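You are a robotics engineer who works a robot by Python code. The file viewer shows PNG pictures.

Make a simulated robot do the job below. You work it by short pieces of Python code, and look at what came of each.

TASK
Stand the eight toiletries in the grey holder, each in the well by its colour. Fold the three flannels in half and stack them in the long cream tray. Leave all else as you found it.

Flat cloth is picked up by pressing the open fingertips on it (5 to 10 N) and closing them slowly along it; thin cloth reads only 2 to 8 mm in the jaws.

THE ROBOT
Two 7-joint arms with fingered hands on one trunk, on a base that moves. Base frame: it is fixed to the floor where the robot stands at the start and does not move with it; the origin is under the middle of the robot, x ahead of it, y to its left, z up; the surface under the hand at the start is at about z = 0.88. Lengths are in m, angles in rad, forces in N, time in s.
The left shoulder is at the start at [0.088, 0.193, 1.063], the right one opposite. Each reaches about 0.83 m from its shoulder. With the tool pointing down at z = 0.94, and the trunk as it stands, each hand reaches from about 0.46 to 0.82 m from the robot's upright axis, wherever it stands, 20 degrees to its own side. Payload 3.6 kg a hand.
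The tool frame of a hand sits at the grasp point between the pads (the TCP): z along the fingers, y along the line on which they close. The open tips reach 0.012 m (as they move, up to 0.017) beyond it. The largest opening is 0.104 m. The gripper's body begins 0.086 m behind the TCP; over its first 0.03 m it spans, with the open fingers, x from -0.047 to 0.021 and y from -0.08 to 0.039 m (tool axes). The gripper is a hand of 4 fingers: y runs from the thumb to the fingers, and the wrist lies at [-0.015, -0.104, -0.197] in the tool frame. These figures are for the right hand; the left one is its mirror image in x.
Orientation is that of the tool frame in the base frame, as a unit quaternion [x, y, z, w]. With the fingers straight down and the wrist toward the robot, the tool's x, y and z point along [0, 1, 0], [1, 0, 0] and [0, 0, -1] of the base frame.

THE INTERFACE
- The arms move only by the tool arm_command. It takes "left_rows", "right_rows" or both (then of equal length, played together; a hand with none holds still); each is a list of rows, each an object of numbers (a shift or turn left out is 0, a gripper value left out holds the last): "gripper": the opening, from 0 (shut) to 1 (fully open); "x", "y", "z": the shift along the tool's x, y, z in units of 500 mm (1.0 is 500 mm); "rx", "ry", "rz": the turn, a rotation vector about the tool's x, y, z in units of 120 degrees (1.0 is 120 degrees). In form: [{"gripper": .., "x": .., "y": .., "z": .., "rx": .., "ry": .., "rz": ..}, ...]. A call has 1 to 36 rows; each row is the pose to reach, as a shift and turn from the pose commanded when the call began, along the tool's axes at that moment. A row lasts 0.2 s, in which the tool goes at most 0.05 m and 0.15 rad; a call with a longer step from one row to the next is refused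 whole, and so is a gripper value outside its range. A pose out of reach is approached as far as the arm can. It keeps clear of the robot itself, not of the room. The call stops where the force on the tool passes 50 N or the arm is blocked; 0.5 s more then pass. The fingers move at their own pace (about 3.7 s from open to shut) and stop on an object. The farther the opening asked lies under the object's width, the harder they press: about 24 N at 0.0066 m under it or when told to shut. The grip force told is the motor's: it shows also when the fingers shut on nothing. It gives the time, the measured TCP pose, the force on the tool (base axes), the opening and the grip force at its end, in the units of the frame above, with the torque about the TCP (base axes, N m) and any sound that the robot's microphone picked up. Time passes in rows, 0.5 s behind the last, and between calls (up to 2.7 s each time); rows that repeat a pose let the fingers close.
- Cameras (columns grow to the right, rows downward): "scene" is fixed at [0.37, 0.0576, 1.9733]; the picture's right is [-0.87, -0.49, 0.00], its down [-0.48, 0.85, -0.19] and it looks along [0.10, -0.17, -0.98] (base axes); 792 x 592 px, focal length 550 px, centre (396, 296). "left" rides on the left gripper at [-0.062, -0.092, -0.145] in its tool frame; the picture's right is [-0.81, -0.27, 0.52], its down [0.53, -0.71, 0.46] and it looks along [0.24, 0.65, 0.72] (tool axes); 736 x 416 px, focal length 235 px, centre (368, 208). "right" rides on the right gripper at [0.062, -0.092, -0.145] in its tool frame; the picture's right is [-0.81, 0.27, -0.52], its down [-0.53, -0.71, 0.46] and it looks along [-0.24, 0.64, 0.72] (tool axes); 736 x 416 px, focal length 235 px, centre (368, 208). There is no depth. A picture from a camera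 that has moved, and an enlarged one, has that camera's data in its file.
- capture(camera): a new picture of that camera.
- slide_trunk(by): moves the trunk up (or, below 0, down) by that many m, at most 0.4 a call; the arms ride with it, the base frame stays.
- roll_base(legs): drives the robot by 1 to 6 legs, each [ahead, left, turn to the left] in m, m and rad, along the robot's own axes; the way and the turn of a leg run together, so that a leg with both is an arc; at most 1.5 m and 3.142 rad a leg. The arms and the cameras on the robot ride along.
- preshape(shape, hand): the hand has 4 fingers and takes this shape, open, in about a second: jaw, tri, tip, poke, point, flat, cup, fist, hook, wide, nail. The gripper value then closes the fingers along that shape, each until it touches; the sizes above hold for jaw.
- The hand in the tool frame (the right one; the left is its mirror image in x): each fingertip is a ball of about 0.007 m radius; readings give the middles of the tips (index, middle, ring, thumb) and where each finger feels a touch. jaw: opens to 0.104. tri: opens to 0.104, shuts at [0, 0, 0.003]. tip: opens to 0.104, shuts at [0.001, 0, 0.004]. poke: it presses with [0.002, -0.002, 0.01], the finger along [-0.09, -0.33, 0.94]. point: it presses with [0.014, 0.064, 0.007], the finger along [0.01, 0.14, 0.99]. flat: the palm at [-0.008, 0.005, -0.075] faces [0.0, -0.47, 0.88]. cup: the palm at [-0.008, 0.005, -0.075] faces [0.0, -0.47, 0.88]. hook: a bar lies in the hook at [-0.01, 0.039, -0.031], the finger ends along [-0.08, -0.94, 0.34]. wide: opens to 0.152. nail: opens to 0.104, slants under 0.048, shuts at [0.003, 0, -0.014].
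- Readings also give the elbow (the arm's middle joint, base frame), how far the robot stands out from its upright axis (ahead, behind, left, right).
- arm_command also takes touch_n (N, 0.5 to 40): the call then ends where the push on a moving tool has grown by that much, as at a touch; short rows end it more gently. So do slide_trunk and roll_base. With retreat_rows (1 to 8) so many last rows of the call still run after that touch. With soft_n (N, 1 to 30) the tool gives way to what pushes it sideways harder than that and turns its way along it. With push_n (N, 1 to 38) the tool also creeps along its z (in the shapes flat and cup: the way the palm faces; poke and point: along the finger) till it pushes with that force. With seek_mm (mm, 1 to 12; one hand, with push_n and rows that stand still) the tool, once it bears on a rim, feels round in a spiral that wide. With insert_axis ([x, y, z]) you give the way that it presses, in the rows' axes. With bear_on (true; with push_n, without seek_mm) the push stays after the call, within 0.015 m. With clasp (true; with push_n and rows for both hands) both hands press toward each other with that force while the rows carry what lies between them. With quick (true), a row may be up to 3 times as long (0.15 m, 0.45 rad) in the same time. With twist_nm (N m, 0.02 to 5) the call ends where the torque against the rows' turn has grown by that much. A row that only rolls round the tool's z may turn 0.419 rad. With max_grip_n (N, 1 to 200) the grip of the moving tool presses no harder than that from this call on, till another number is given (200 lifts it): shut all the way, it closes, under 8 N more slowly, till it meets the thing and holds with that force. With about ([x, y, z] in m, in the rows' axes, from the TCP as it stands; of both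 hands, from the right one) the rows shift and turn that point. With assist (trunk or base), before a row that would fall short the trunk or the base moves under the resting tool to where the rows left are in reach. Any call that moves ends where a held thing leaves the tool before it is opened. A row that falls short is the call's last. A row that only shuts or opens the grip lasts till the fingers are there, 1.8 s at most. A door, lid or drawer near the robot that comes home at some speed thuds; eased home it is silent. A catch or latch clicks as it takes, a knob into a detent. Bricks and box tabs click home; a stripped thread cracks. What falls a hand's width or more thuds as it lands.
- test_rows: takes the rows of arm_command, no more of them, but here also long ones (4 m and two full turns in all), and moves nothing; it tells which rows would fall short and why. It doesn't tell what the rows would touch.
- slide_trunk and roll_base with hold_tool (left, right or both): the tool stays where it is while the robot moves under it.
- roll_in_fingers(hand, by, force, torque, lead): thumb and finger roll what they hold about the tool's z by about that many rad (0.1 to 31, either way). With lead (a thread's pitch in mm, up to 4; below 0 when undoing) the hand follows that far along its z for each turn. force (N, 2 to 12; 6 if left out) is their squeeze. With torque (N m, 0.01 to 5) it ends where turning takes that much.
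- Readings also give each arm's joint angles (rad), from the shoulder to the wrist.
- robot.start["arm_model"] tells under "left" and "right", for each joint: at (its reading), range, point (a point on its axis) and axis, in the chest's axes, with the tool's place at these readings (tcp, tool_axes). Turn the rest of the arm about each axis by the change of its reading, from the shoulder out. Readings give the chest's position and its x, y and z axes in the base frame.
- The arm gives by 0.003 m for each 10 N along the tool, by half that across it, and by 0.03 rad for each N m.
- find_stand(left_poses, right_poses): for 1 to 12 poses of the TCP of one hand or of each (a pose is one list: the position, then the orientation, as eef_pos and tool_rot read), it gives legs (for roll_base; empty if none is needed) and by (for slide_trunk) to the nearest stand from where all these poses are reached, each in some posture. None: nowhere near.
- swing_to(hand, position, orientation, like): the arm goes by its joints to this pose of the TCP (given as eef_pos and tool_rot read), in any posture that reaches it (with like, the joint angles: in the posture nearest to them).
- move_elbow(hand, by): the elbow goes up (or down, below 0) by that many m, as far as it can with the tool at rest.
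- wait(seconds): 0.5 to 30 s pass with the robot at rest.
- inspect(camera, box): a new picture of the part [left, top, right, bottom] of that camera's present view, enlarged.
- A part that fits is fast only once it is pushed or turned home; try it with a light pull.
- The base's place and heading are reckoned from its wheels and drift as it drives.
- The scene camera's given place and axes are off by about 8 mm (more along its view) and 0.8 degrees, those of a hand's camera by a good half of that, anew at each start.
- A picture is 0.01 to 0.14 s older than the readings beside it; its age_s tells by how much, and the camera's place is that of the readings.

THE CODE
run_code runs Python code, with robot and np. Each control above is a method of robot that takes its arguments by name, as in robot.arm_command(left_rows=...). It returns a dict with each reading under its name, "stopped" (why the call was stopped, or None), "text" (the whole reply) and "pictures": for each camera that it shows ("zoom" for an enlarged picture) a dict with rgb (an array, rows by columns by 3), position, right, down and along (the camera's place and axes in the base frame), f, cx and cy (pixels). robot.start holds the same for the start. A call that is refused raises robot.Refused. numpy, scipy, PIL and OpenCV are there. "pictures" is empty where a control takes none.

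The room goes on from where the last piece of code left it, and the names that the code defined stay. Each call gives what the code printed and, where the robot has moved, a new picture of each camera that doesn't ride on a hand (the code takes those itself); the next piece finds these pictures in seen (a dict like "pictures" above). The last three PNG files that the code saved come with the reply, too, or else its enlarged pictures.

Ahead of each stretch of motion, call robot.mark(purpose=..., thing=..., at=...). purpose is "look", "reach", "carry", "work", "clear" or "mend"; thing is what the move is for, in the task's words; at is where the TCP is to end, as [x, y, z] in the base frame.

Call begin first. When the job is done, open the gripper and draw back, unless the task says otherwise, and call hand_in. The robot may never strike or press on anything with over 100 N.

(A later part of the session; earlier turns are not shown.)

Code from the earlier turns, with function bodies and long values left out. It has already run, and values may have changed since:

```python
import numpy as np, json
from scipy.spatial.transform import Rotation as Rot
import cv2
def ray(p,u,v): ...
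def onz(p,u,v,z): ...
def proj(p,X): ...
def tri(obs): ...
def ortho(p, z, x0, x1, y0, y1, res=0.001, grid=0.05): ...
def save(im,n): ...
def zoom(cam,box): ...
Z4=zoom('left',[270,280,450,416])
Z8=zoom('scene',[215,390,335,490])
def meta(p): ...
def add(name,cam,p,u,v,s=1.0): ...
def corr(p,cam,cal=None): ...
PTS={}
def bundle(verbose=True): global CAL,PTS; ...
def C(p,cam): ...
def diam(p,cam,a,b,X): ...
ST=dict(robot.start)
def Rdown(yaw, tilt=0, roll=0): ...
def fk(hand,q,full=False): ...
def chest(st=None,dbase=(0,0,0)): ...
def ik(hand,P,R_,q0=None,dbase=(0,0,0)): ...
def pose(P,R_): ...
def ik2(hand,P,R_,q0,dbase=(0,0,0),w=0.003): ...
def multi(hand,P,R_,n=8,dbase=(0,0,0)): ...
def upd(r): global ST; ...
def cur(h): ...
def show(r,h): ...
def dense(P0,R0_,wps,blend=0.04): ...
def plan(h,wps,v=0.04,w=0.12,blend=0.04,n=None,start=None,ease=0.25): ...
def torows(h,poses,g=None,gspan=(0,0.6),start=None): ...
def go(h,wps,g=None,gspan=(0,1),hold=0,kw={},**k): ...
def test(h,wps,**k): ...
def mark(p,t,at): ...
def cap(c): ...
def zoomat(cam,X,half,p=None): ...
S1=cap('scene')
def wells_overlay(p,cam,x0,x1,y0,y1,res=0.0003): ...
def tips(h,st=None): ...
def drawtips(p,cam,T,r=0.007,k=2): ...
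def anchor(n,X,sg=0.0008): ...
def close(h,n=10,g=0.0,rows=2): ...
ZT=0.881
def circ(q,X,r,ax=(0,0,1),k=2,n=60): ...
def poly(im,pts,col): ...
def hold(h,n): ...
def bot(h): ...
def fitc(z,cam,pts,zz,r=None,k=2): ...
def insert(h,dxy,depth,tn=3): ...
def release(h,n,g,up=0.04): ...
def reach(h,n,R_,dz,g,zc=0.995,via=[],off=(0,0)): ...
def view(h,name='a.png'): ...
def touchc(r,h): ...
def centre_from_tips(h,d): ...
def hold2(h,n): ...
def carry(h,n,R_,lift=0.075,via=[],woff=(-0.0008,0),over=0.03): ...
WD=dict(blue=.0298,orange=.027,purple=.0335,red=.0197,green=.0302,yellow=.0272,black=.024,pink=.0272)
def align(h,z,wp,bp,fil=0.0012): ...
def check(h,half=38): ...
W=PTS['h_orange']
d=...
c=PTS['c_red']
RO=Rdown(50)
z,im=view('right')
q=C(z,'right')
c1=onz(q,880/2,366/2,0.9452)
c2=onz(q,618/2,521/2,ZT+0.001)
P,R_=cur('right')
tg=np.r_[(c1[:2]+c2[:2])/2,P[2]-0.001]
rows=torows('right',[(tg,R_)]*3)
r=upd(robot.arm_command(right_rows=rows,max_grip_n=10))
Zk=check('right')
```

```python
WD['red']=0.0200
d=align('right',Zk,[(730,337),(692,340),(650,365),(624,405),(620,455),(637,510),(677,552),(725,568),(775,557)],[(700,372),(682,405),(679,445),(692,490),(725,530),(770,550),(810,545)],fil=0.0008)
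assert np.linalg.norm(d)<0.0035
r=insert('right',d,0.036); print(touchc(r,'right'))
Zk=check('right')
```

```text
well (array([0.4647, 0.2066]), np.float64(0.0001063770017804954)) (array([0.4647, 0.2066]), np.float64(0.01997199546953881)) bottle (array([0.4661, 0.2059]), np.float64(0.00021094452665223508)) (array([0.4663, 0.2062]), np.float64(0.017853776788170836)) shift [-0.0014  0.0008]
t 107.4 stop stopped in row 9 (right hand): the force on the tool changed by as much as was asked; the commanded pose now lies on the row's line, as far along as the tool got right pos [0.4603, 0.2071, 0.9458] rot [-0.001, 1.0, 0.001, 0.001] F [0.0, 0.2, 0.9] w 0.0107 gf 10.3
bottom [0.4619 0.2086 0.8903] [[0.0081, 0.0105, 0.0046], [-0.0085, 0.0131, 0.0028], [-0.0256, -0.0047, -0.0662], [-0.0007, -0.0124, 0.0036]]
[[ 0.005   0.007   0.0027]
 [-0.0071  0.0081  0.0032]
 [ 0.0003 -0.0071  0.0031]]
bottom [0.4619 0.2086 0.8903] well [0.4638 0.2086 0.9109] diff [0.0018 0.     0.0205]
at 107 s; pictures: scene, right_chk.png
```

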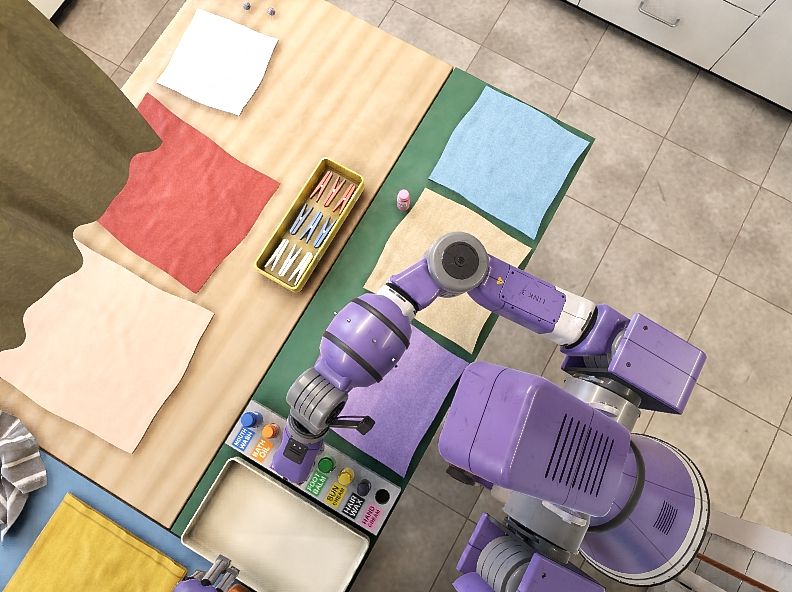

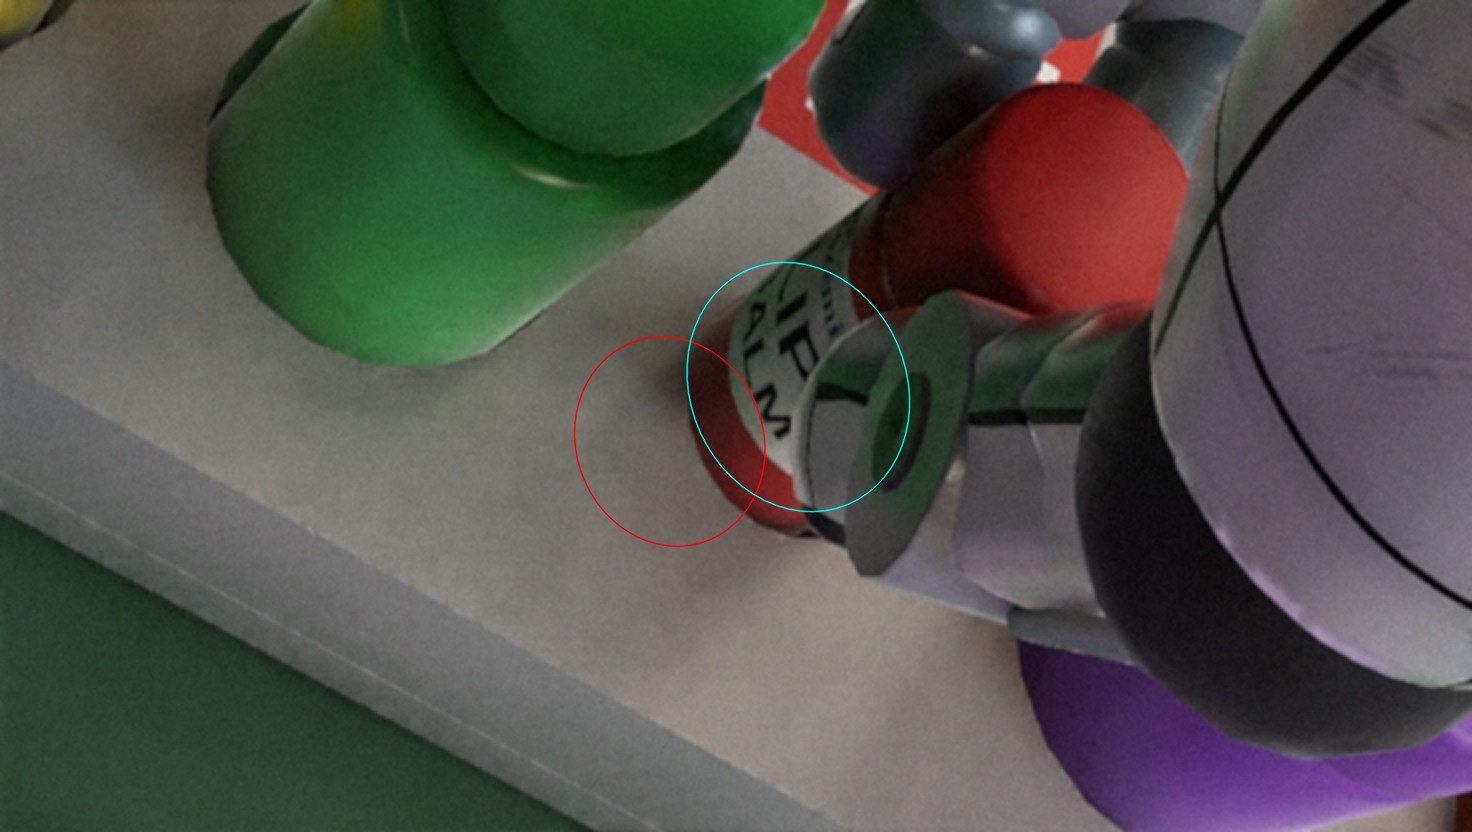

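```python
release('right','red',0.30,up=0.05)
c=PTS['c_pink']; RO=Rdown(60)
G=reach('right','pink',RO,0.017,0.42,zc=0.995,off=(0.0008,0))
z,im=view('right'); poly(im,circ(C(z,'right'),c,0.0098),(255,255,0)); poly(im,circ(C(z,'right'),np.r_[c[:2],ZT],0.0126),(255,255,0)); save(im,'a.png')
W=PTS['h_pink']; P,R_=cur('right')
test('right',[(P+[0,0,0.06],R_),(W+[0,0,0.08],Rdown(85)),(W+[0,0,0.02],Rdown(85))])
```

```text
t 109.6 stop None right pos [0.4605, 0.207, 0.996] rot [-0.002, 1.0, 0.001, 0.001] F [-0.1, 0.2, 0.1] w 0.0309 gf 0.0
t 114.1 stop None right pos [0.548, -0.307, 0.9259] rot [0.261, 0.965, -0.001, 0.001] F [0.0, 0.2, 0.3] w 0.0415 gf 0.0
off [-0.0017 -0.0006  0.0009]
every row is in reach
right fingertips at the last pose, as now bent (base frame): [[0.304, 0.242, 0.928], [0.321, 0.24, 0.927], [0.335, 0.203, 0.987], [0.308, 0.183, 0.929]]
at 114 s; pictures: scene, a.png
```

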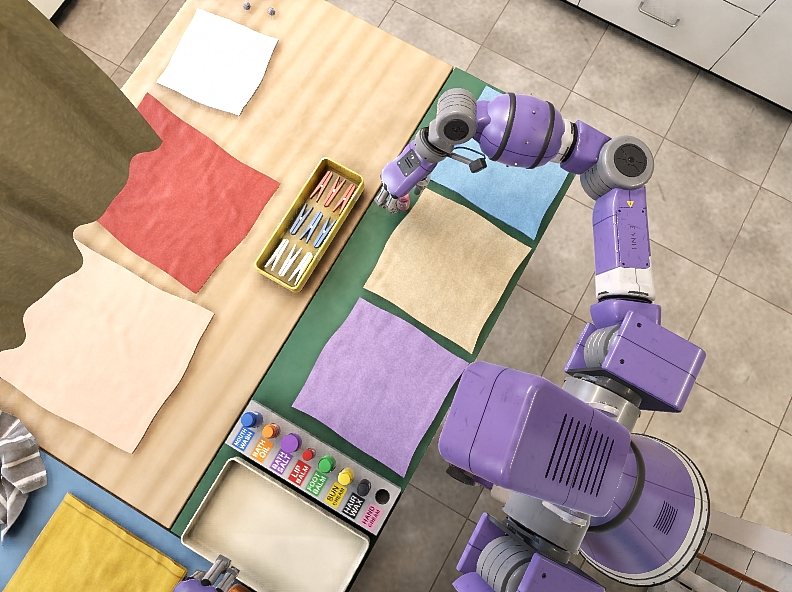

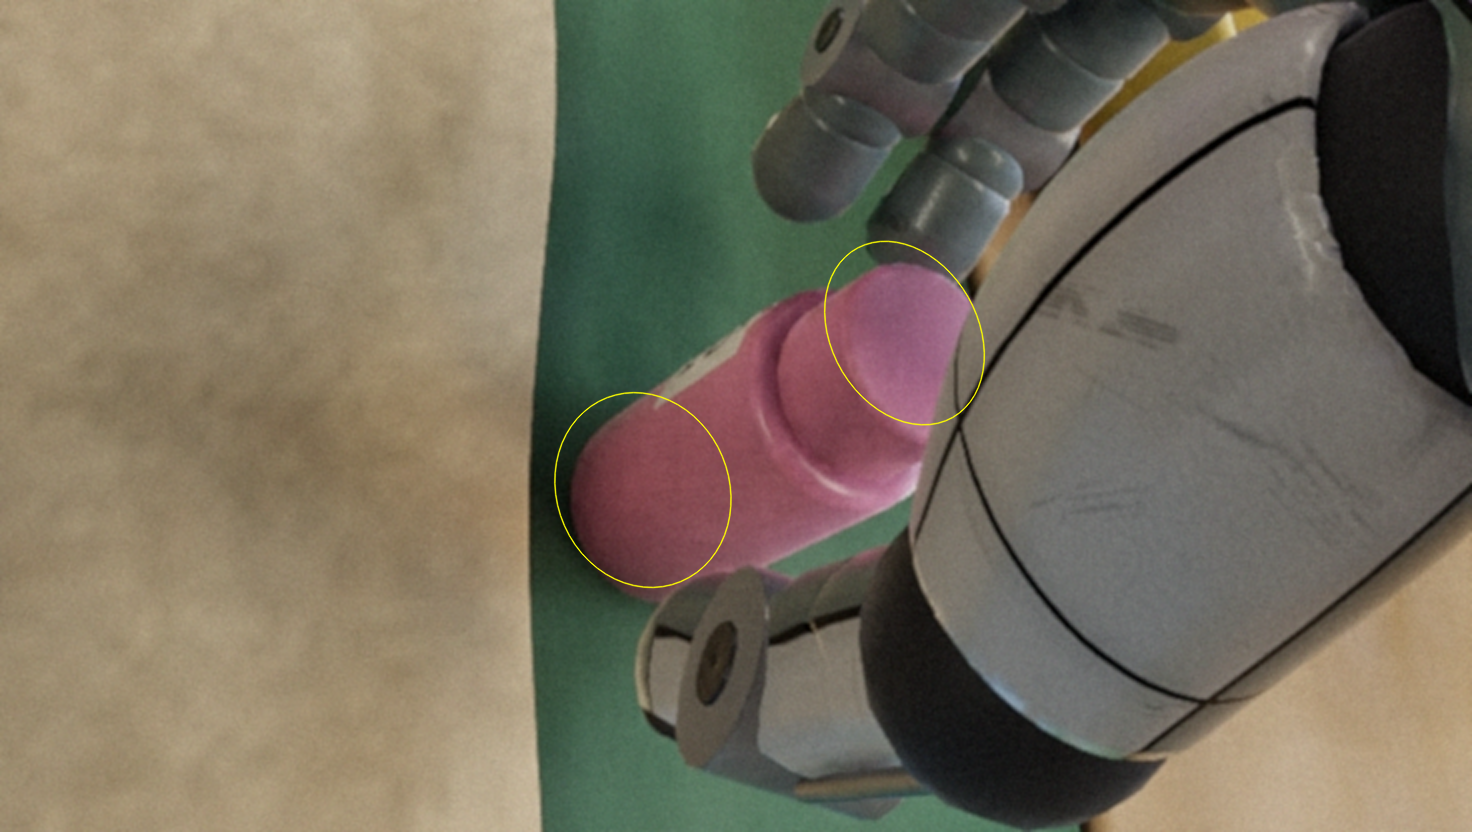

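```python
q=C(z,'right'); c1=onz(q,920/2,350/2,0.942); c2=onz(q,657/2,505/2,ZT+0.001); print(c1,c2)
P,R_=cur('right'); tg=np.r_[(c1[:2]+c2[:2])/2,P[2]-0.001]; PTS['c_pink'][:2]=tg[:2]
rows=torows('right',[(tg,R_)]*3); rows[1]['gripper']=0.0
r=upd(robot.arm_command(right_rows=rows,max_grip_n=10)); show(r,'right'); print(r['right_fingertips'],touchc(r,'right'))
hold2('right','pink')
assert touchc(r,'right') is not None and len(touchc(r,'right'))>=3
carry('right','pink',Rdown(85),lift=0.06,over=0.04,woff=(-0.0005,-0.0005))
print(ST['right_joint angles'],ST['right_elbow'])
Zk=check('right')
```

```text
[ 0.5501 -0.3084  0.942 ] [ 0.5497 -0.3089  0.882 ]
t 116.1 stop None right pos [0.5499, -0.3083, 0.9248] rot [0.261, 0.965, 0.0, 0.0] F [0.3, 0.1, 0.5] w 0.019 gf 7.3
[[0.009, 0.0164, 0.004], [-0.0098, 0.0174, 0.0042], [-0.0248, -0.0066, -0.0615], [0.0004, -0.0159, 0.0026]] [[ 0.0056  0.0121  0.0049]
 [-0.0059  0.0131  0.0042]
 [-0.0001 -0.0095  0.0031]]
centre by tips [-0.0012  0.0018  0.0178]
('pink', array([-0.0012,  0.0018,  0.0438]), array([-0.0012,  0.0018, -0.0172])) [ 0.0019  0.0013 -0.0172]
t 120.8 stop None right pos [0.3083, 0.2101, 0.9606] rot [0.043, 0.999, 0.001, -0.002] F [0.2, 0.2, 0.1] w 0.018 gf 6.8
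[2.52, 0.044, -1.552, 1.953, 1.597, -0.892, 0.538] [0.381, -0.177, 1.176]
bottom [0.3095 0.2119 0.9168] well [0.3114 0.2122 0.9109] diff [ 0.0019  0.0003 -0.0059]
at 121 s; pictures: scene, right_chk.png
```

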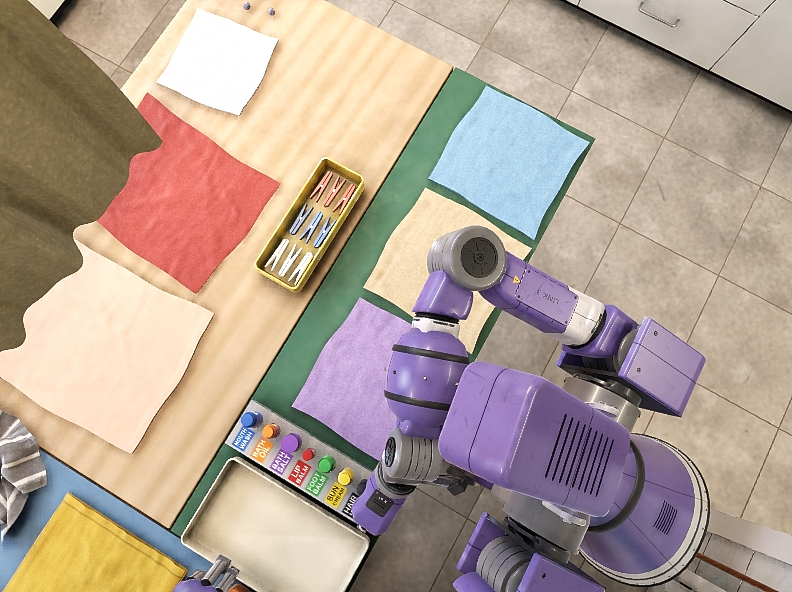

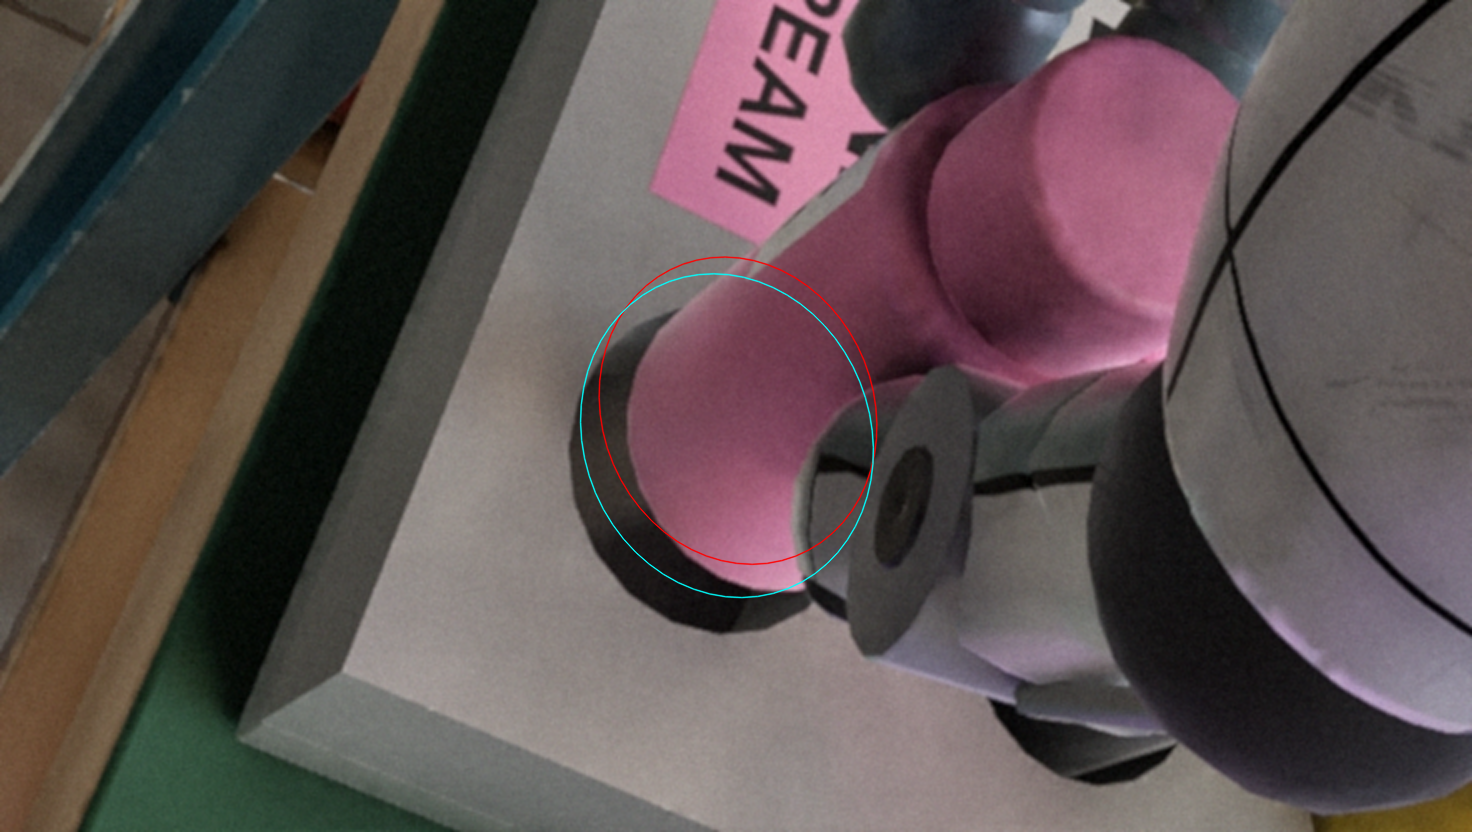

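```python
d=align('right',Zk,[(670,312),(622,338),(585,385),(570,450),(578,515),(612,578),(662,617),(722,634),(775,625),(805,607)],[(660,332),(635,375),(628,425),(642,485),(680,545),(730,580),(785,591)])
assert np.linalg.norm(d)<0.0035
r=insert('right',d,0.036); print(touchc(r,'right'))
Zb_=zoom('scene',[420,75,610,250]); 
save(ortho(C(Zb_,'scene'),0.888,0.26,0.58,-0.66,-0.34,res=0.0004,grid=0.02),'fb.png')
save(ortho(C(S1,'scene'),0.888,0.26,0.58,-0.40,0.20,res=0.0005,grid=0.02),'fp.png')
```

```text
well (array([0.3114, 0.2091]), np.float64(0.00021596260790087557)) (array([0.3113, 0.2089]), np.float64(0.026900775426348427)) bottle (array([0.312 , 0.2101]), np.float64(0.00011609501519833226)) (array([0.312 , 0.2102]), np.float64(0.024898500232305127)) shift [-0.0006 -0.001 ]
t 123.2 stop stopped in row 9 (right hand): the force on the tool changed by as much as was asked; the commanded pose now lies on the row's line, as far along as the tool got right pos [0.308, 0.2089, 0.9346] rot [0.043, 0.999, 0.001, -0.002] F [0.2, 0.4, 0.6] w 0.0179 gf 8.0
bottom [0.3092 0.2107 0.8908] [[0.0092, 0.0164, 0.0035], [-0.0086, 0.0167, 0.0039], [-0.0252, -0.005, -0.0647], [-0.0017, -0.0154, 0.002]]
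[[ 0.0052  0.0119  0.0047]
 [-0.0073  0.0129  0.0041]
 [ 0.     -0.0105  0.0032]]
at 123 s; pictures: scene, fb.png, fp.png
```

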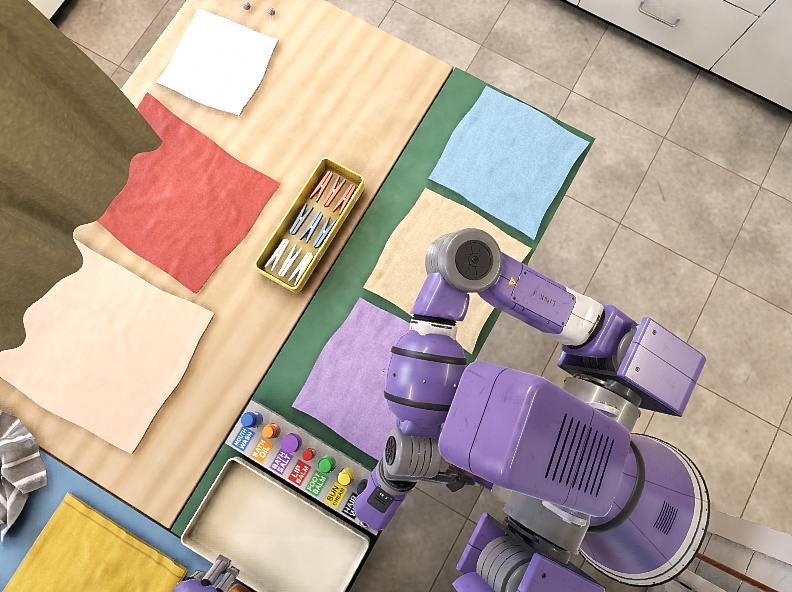

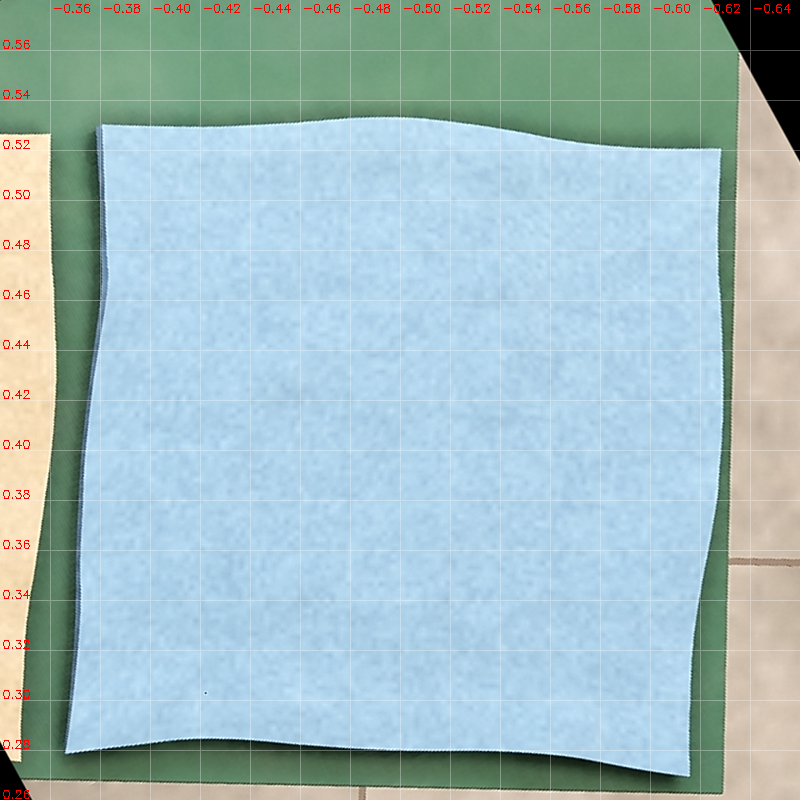

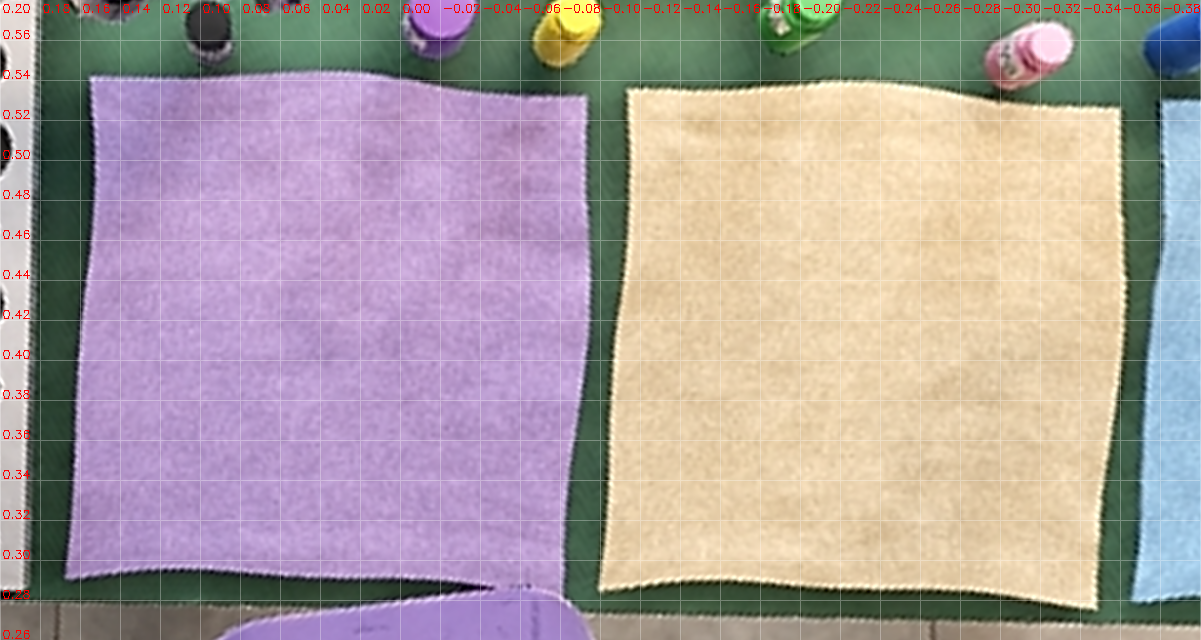

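```python
z=zoom('scene',[560,400,792,592]); save(z['rgb'],'z.png')
R2=cap('right'); save(cv2.resize(R2['rgb'],None,fx=2,fy=2,interpolation=cv2.INTER_CUBIC),'r.png')
S2=cap('scene'); save(ortho(C(S2,'scene'),0.0,-1.2,0.6,-1.6,0.9,res=0.002,grid=0.2),'floor.png')
print(tri([(C(Z4,'left'),176,136),(C(Z8,'scene'),140,405)]))
```

```text
(array([0.5857, 0.2852, 0.9168]), [array([ 0. , -0.1]), array([0.1, 0.2])])
at 123 s; pictures: z.png, r.png, floor.png
```

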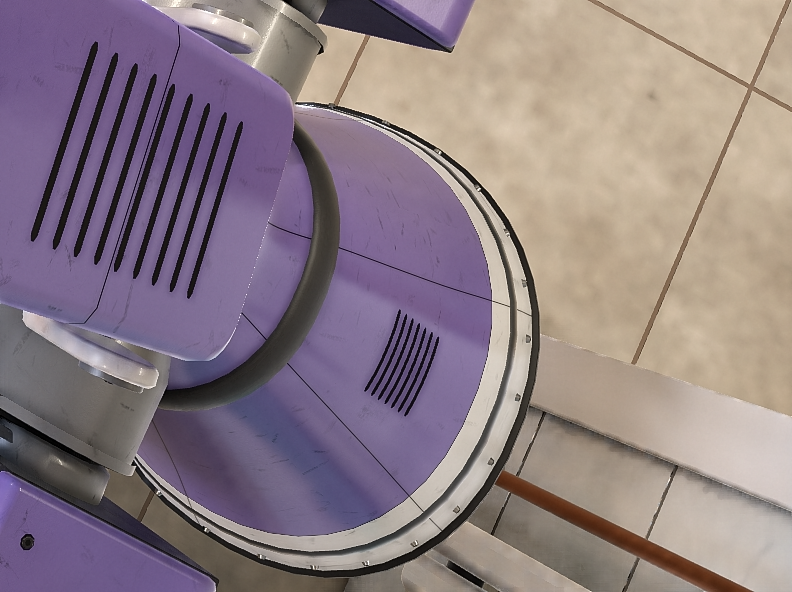

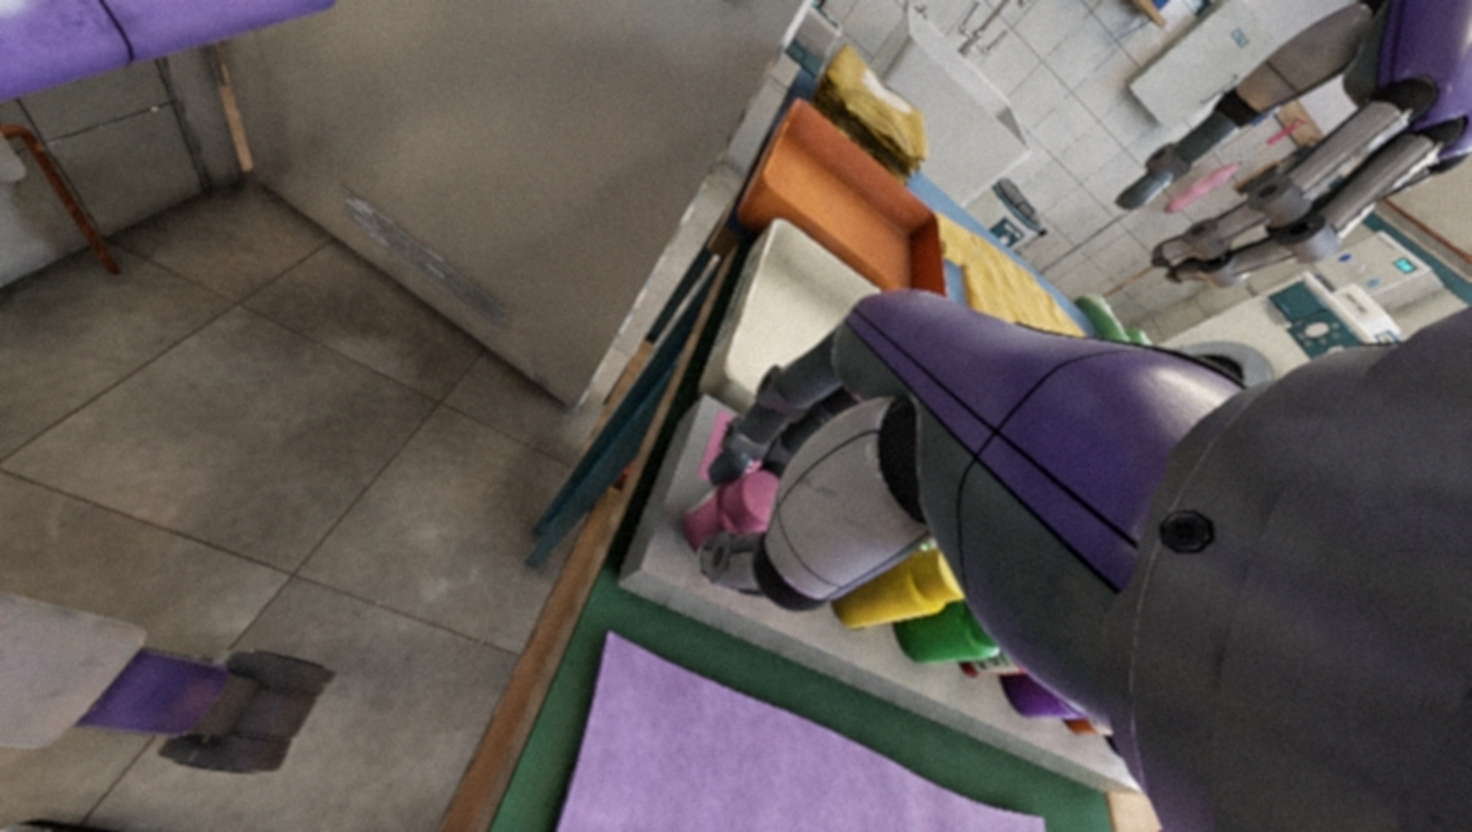

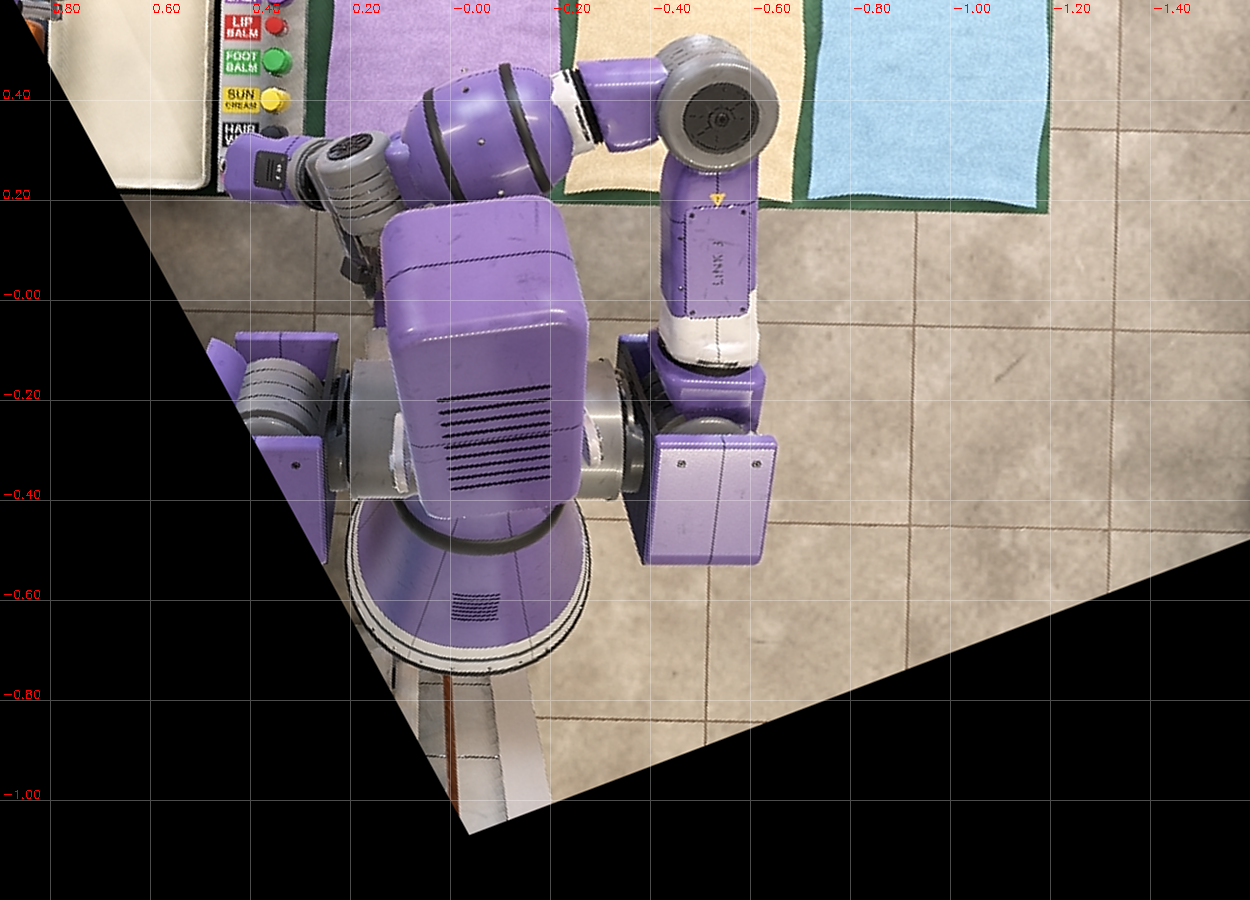

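```python
q=C(R2,'right')
for n,uv in dict(door_near=(570,408),hinge=(252,178),wall=(0,290),wall2=(210,192),leg=(530,565),pipe=(117,272),wheel=(330,680),wheel2=(165,755)).items(): print(n,onz(q,uv[0]/2,uv[1]/2,0.0))
zz=zoom('scene',[560,400,792,592])
for n,uv in dict(a=(541,335),b=(792,415),c=(530,405),d=(792,513),e=(497,478),f=(745,592)).items():
    print(n,[np.round(onz(C(zz,'scene'),*uv,h),2) for h in (0,0.3,0.6)])
qL=np.array([2.2,0.8,-1.3,1.5,1.9,-1.4,-0.7]); qR=qL.copy()
def mg(h,P,R_,db):
    o=ik2(h,P,R_,qL,db,0.03); return ('%.2f'%o[2] if o[1]<0.002 else 'X%.3f'%o[1])+'(%.1f,%.1f)'%(o[0][5],o[0][6])
for dbx in (0,-0.06):
  for x in (0.345,0.51):
    for z_ in (0.9,1.13):
        print(dbx,x,z_,[mg('left',[x,y,z_],Rdown(-90),(dbx,0,0)) for y in (-0.2,-0.1,0,0.1,0.2)])
```

```text
door_near [0.2294 0.8024 0.    ]
hinge [-0.6079  0.9662  0.    ]
wall [-0.6341  0.5138  0.    ]
wall2 [-0.6218  0.8792  0.    ]
leg [0.3151 0.4147 0.    ]
pipe [-0.5723  0.6269  0.    ]
wheel [0.1155 0.1419 0.    ]
wheel2 [-0.0061  0.0158  0.    ]
a [array([-0.73, -0.15,  0.  ]), array([-0.57, -0.12,  0.3 ]), array([-0.4 , -0.09,  0.6 ])]
b [array([-1.01, -0.21,  0.  ]), array([-0.8 , -0.17,  0.3 ]), array([-0.58, -0.13,  0.6 ])]
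c [array([-0.75, -0.08,  0.  ]), array([-0.58, -0.06,  0.3 ]), array([-0.41, -0.04,  0.6 ])]
d [array([-1.04, -0.11,  0.  ]), array([-0.83, -0.09,  0.3 ]), array([-0.61, -0.06,  0.6 ])]
e [array([-0.75,  0.01,  0.  ]), array([-0.58,  0.02,  0.3 ]), array([-0.41,  0.02,  0.6 ])]
f [array([-1.03, -0.01,  0.  ]), array([-0.81, -0.  ,  0.3 ]), array([-0.6 ,  0.01,  0.6 ])]
0 0.345 0.9 ['0.49(-0.9,0.3)', '0.34(-1.2,0.2)', '0.17(-1.1,0.0)', '0.12(-1.1,-0.4)', '0.20(-1.2,-0.8)']
0 0.345 1.13 ['0.37(-1.4,0.2)', '0.52(-1.5,0.2)', '0.52(-1.5,0.0)', '0.44(-1.6,-0.2)', '0.29(-1.7,-0.4)']
0 0.51 0.9 ['0.41(-1.0,-0.4)', '0.71(-1.1,-0.4)', '0.83(-1.2,-0.5)', '0.75(-1.3,-0.7)', '0.64(-1.4,-1.0)']
0 0.51 1.13 ['0.20(-1.5,-0.5)', '0.46(-1.5,-0.4)', '0.45(-1.6,-0.5)', '0.38(-1.6,-0.6)', '0.25(-1.8,-0.8)']
-0.06 0.345 0.9 ['0.50(-0.9,0.0)', '0.55(-1.1,-0.0)', '0.40(-1.1,-0.2)', '0.35(-1.1,-0.5)', '0.42(-1.2,-0.8)']
-0.06 0.345 1.13 ['0.36(-1.4,-0.1)', '0.52(-1.5,-0.0)', '0.50(-1.5,-0.2)', '0.43(-1.6,-0.3)', '0.28(-1.7,-0.5)']
-0.06 0.51 0.9 ['0.26(-1.1,-0.7)', '0.59(-1.2,-0.7)', '0.76(-1.2,-0.7)', '0.67(-1.3,-0.9)', '0.60(-1.4,-1.1)']
-0.06 0.51 1.13 ['X0.023(-1.6,-0.8)', '0.35(-1.6,-0.8)', '0.40(-1.6,-0.7)', '0.33(-1.7,-0.9)', '0.20(-1.8,-1.1)']
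at 123 s; pictures: 139_zoom.png
```

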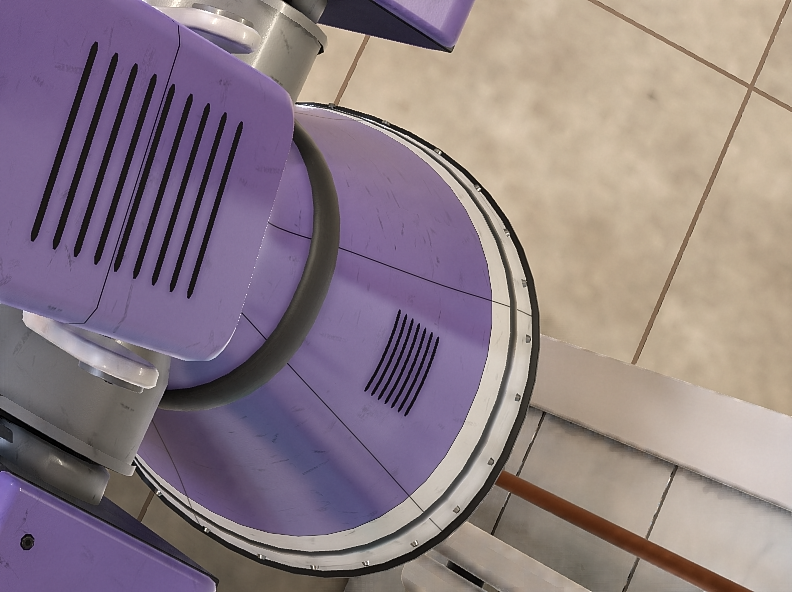

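```python
def plan2(wl,wr,n=None,**k):
    a=plan('left',wl,n=n,**k); b=plan('right',wr,n=n,**k); n=max(len(a),len(b))
    return plan('left',wl,n=n,**k),plan('right',wr,n=n,**k)
def rows2(a,b,g=None): return dict(left_rows=torows('left',a,g),right_rows=torows('right',b,g))
def HP(c,ang,z,tilt=0,half=0.075):
    # poses of (left far, right near) on a line through c, at angle ang from base x. tilt>0: fingers point toward -y
    u=np.array([np.cos(np.radians(ang)),np.sin(np.radians(ang)),0]); c=np.array([c[0],c[1],z])
    T=Rot.from_rotvec(-u*np.radians(tilt))
    return (c+u*half,T*Rdown(-90+ang,-1.5)),(c-u*half,T*Rdown(90+ang,-1.5))
a,b=HP((0.414,0.036),-3.2,0.905)
print(a[1].apply([0,-0.028,0.0025]),a[1].apply([0,0.028,0.004]), HP((0,0),0,0,20)[0][1].apply([0,0,1]))
Pl,Rl_=cur('left');Pr,Rr_=cur('right')
a2,b2=HP((0.48,0.036),-2,1.105); a3,b3=HP((0.4825,0.12),-1.2,1.105); a4,b4=HP((0.4825,0.13),-1.2,1.0,10); a5,b5=HP((0.4825,0.22),-1.2,0.905,20)
def seq(ws,h,per=4):
    out=[];st=cur(h)
    for w in ws:
        out+=plan(h,[w],n=per,start=st,ease=0.01); st=w
    return out
A=seq([(Pl+[0,-0.05,0],Rl_),(a[0]+[0,0,0.1],a[1]),a,a2,a3,a4,a5],'left',5); B=seq([(Pr+[0,0,0.06],Rr_),(b[0]+[0,0,0.1],b[1]),b,b2,b3,b4,b5],'right',5)
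print(robot.test_rows(**rows2(A,B))['text'])
```

```text
[ 0.0016  0.0279 -0.0032] [-0.0016 -0.0281 -0.0033] [ 0.     -0.3665 -0.9304]
every row is in reach
left fingertips at the last pose, as now bent (base frame): [[0.548, 0.187, 0.913], [0.566, 0.187, 0.913], [0.583, 0.245, 0.955], [0.558, 0.249, 0.89]]
right fingertips at the last pose, as now bent (base frame): [[0.399, 0.235, 0.896], [0.417, 0.236, 0.897], [0.433, 0.238, 0.968], [0.408, 0.205, 0.907]]
at 123 s; pictures: scene
```

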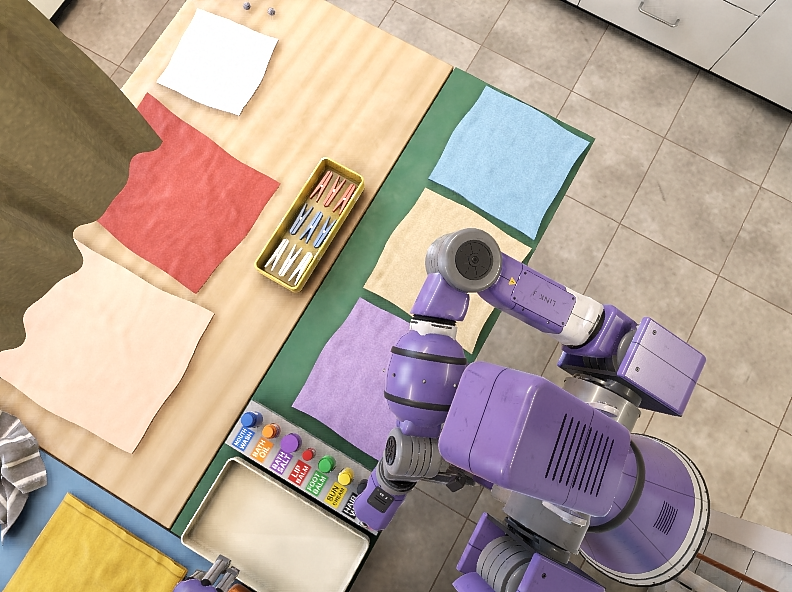

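```python
release('right','pink',0.42,up=0.05)
a,b=HP((0.414,0.036),-3.2,0.907)
mark('reach','purple flannel',a[0]-[0,0,0.012])
Pl,Rl_=cur('left');Pr,Rr_=cur('right')
A,B=plan2([(a[0]+[0,0.03,0.115],a[1]),(a[0]+[0,0,0.04],a[1]),a],[(b[0]+[0,0.01,0.08],b[1]),(b[0]+[0,0,0.03],b[1]),b],blend=0.05)
r=upd(robot.arm_command(**rows2(A,B,0.42))); show(r,['left','right']); print(r['left_elbow'],r['right_elbow'],r['left_joint angles'],r['right_joint angles'])
def both(k=1):
    l=cap('left');rr=cap('right'); im=np.vstack([l['rgb'],rr['rgb']]); save(cv2.resize(im,None,fx=1.6,fy=1.6,interpolation=cv2.INTER_CUBIC),'hands.png'); return l,rr
l,rr=both(); print(tips('left'),tips('right'))
```

```text
t 125.4 stop None right pos [0.3079, 0.2088, 0.9846] rot [0.043, 0.999, 0.001, -0.001] F [0.0, 0.3, 0.1] w 0.043 gf 0.0
t 129.1 stop None left pos [0.4893, 0.0325, 0.9067] rot [1.0, -0.028, 0.001, 0.013] F [0.3, 0.2, 0.5] w 0.0437 gf 0.2
t 129.1 stop None right pos [0.3397, 0.0405, 0.9078] rot [0.025, 1.0, 0.012, 0.001] F [0.0, -0.2, 0.4] w 0.043 gf 0.0
[0.341, 0.375, 1.083] [0.349, -0.359, 1.11] [2.225, 0.716, -1.539, 1.761, 2.019, -1.075, -0.67] [2.33, 0.653, -1.602, 2.33, 1.581, -0.871, 0.202]
[[0.4787 0.0039 0.904 ]
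 [0.4975 0.0028 0.9035]
 [0.5146 0.0405 0.9619]
 [0.4915 0.0623 0.9025]] [[0.3322 0.07   0.9044]
 [0.3492 0.069  0.906 ]
 [0.3633 0.0311 0.9632]
 [0.3376 0.0103 0.9039]]
at 129 s; pictures: scene, hands.png
```

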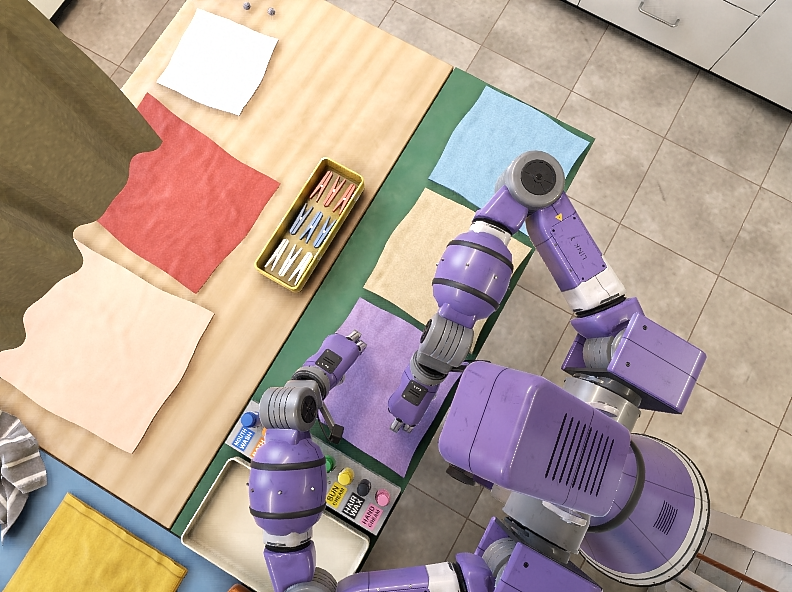

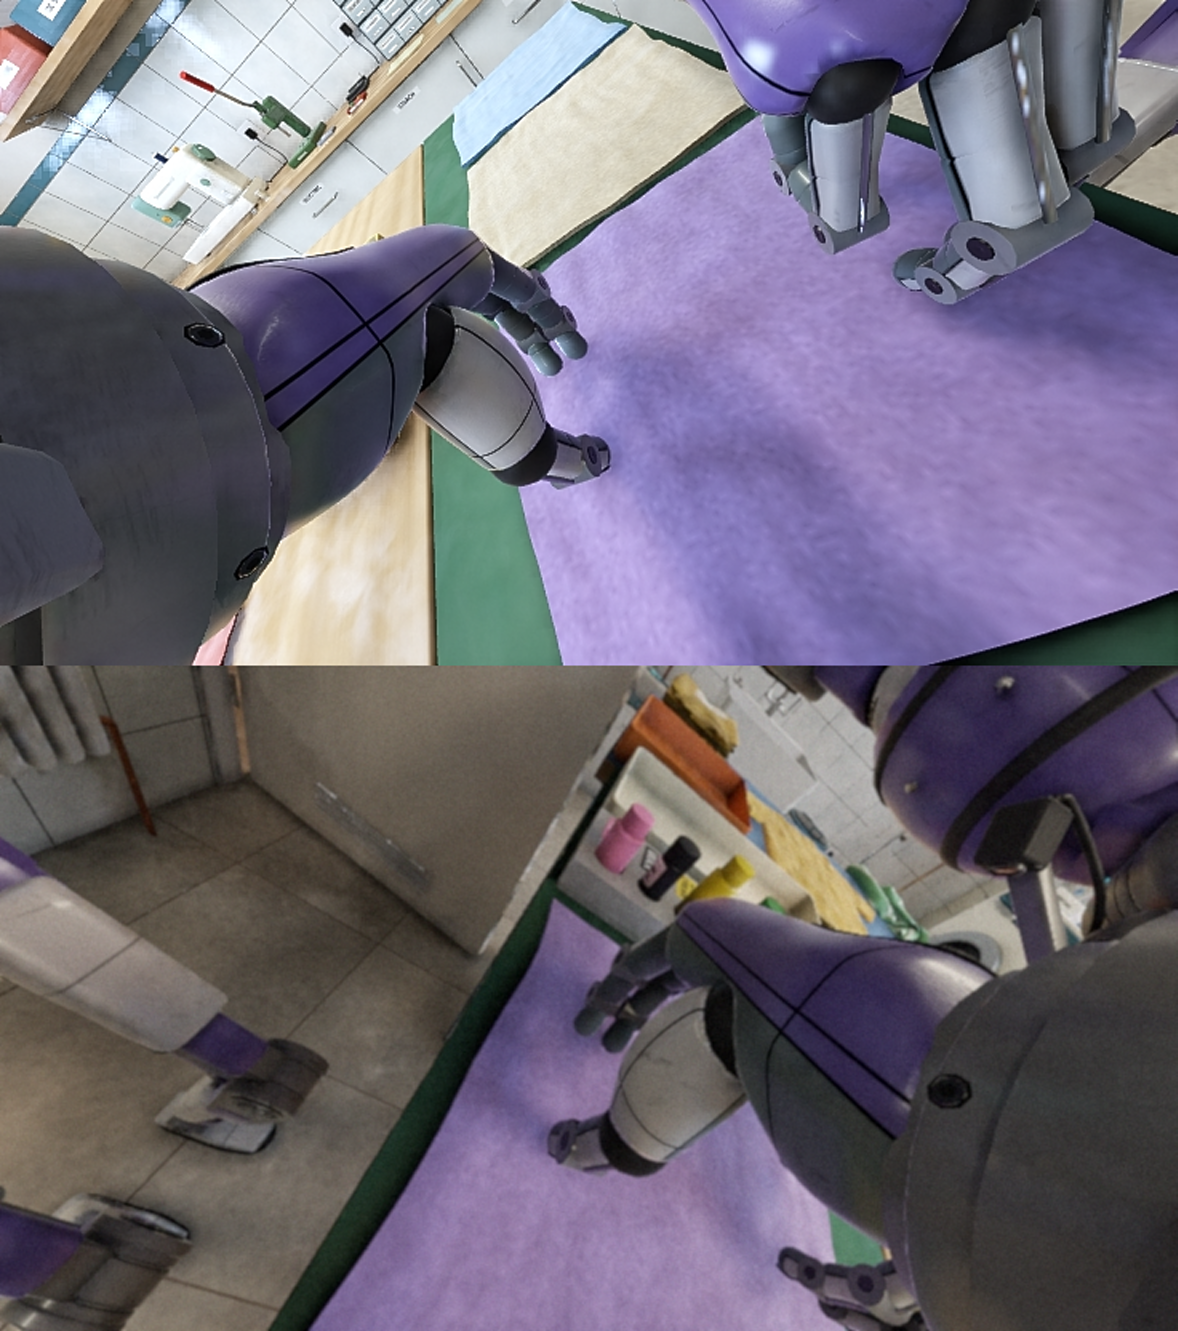

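```python
def pinch(name,g0=0.42,push=7,still=7):
    mark('work',name+' flannel',cur('left')[0]-[0,0,0.012])
    rows=[dict(gripper=g0)]*still+[dict(gripper=float(g)) for g in np.arange(g0-0.06,0.1,-0.06)]+[dict(gripper=0.0)]*3
    r=upd(robot.arm_command(left_rows=rows,right_rows=rows,push_n=push,max_grip_n=20)); show(r,['left','right'])
    for h in ('left','right'): print(r[h+'_fingertips'],touchc(r,h))
    return r
r=pinch('purple'); l,rr=both()
z=zoom('scene',[280,285,480,485]); save(z['rgb'],'z.png')
```

```text
t 134.6 stop None left pos [0.4894, 0.0293, 0.8935] rot [0.999, -0.027, 0.001, 0.018] F [1.4, -3.0, 9.3] w 0.008 gf 20.2
t 134.6 stop None right pos [0.3397, 0.041, 0.8934] rot [0.025, 1.0, 0.016, 0.002] F [1.7, 2.3, 9.0] w 0.0094 gf 20.0
[[-0.009, 0.0131, 0.0034], [0.0097, 0.0105, 0.0029], [0.0254, -0.0047, -0.0657], [-0.0029, -0.002, -0.0002]] None
[[0.0097, 0.0133, 0.0037], [-0.0107, 0.0107, 0.0026], [-0.0251, -0.0039, -0.0663], [0.0009, -0.005, 0.0015]] None
at 135 s; pictures: scene, hands.png, z.png
```

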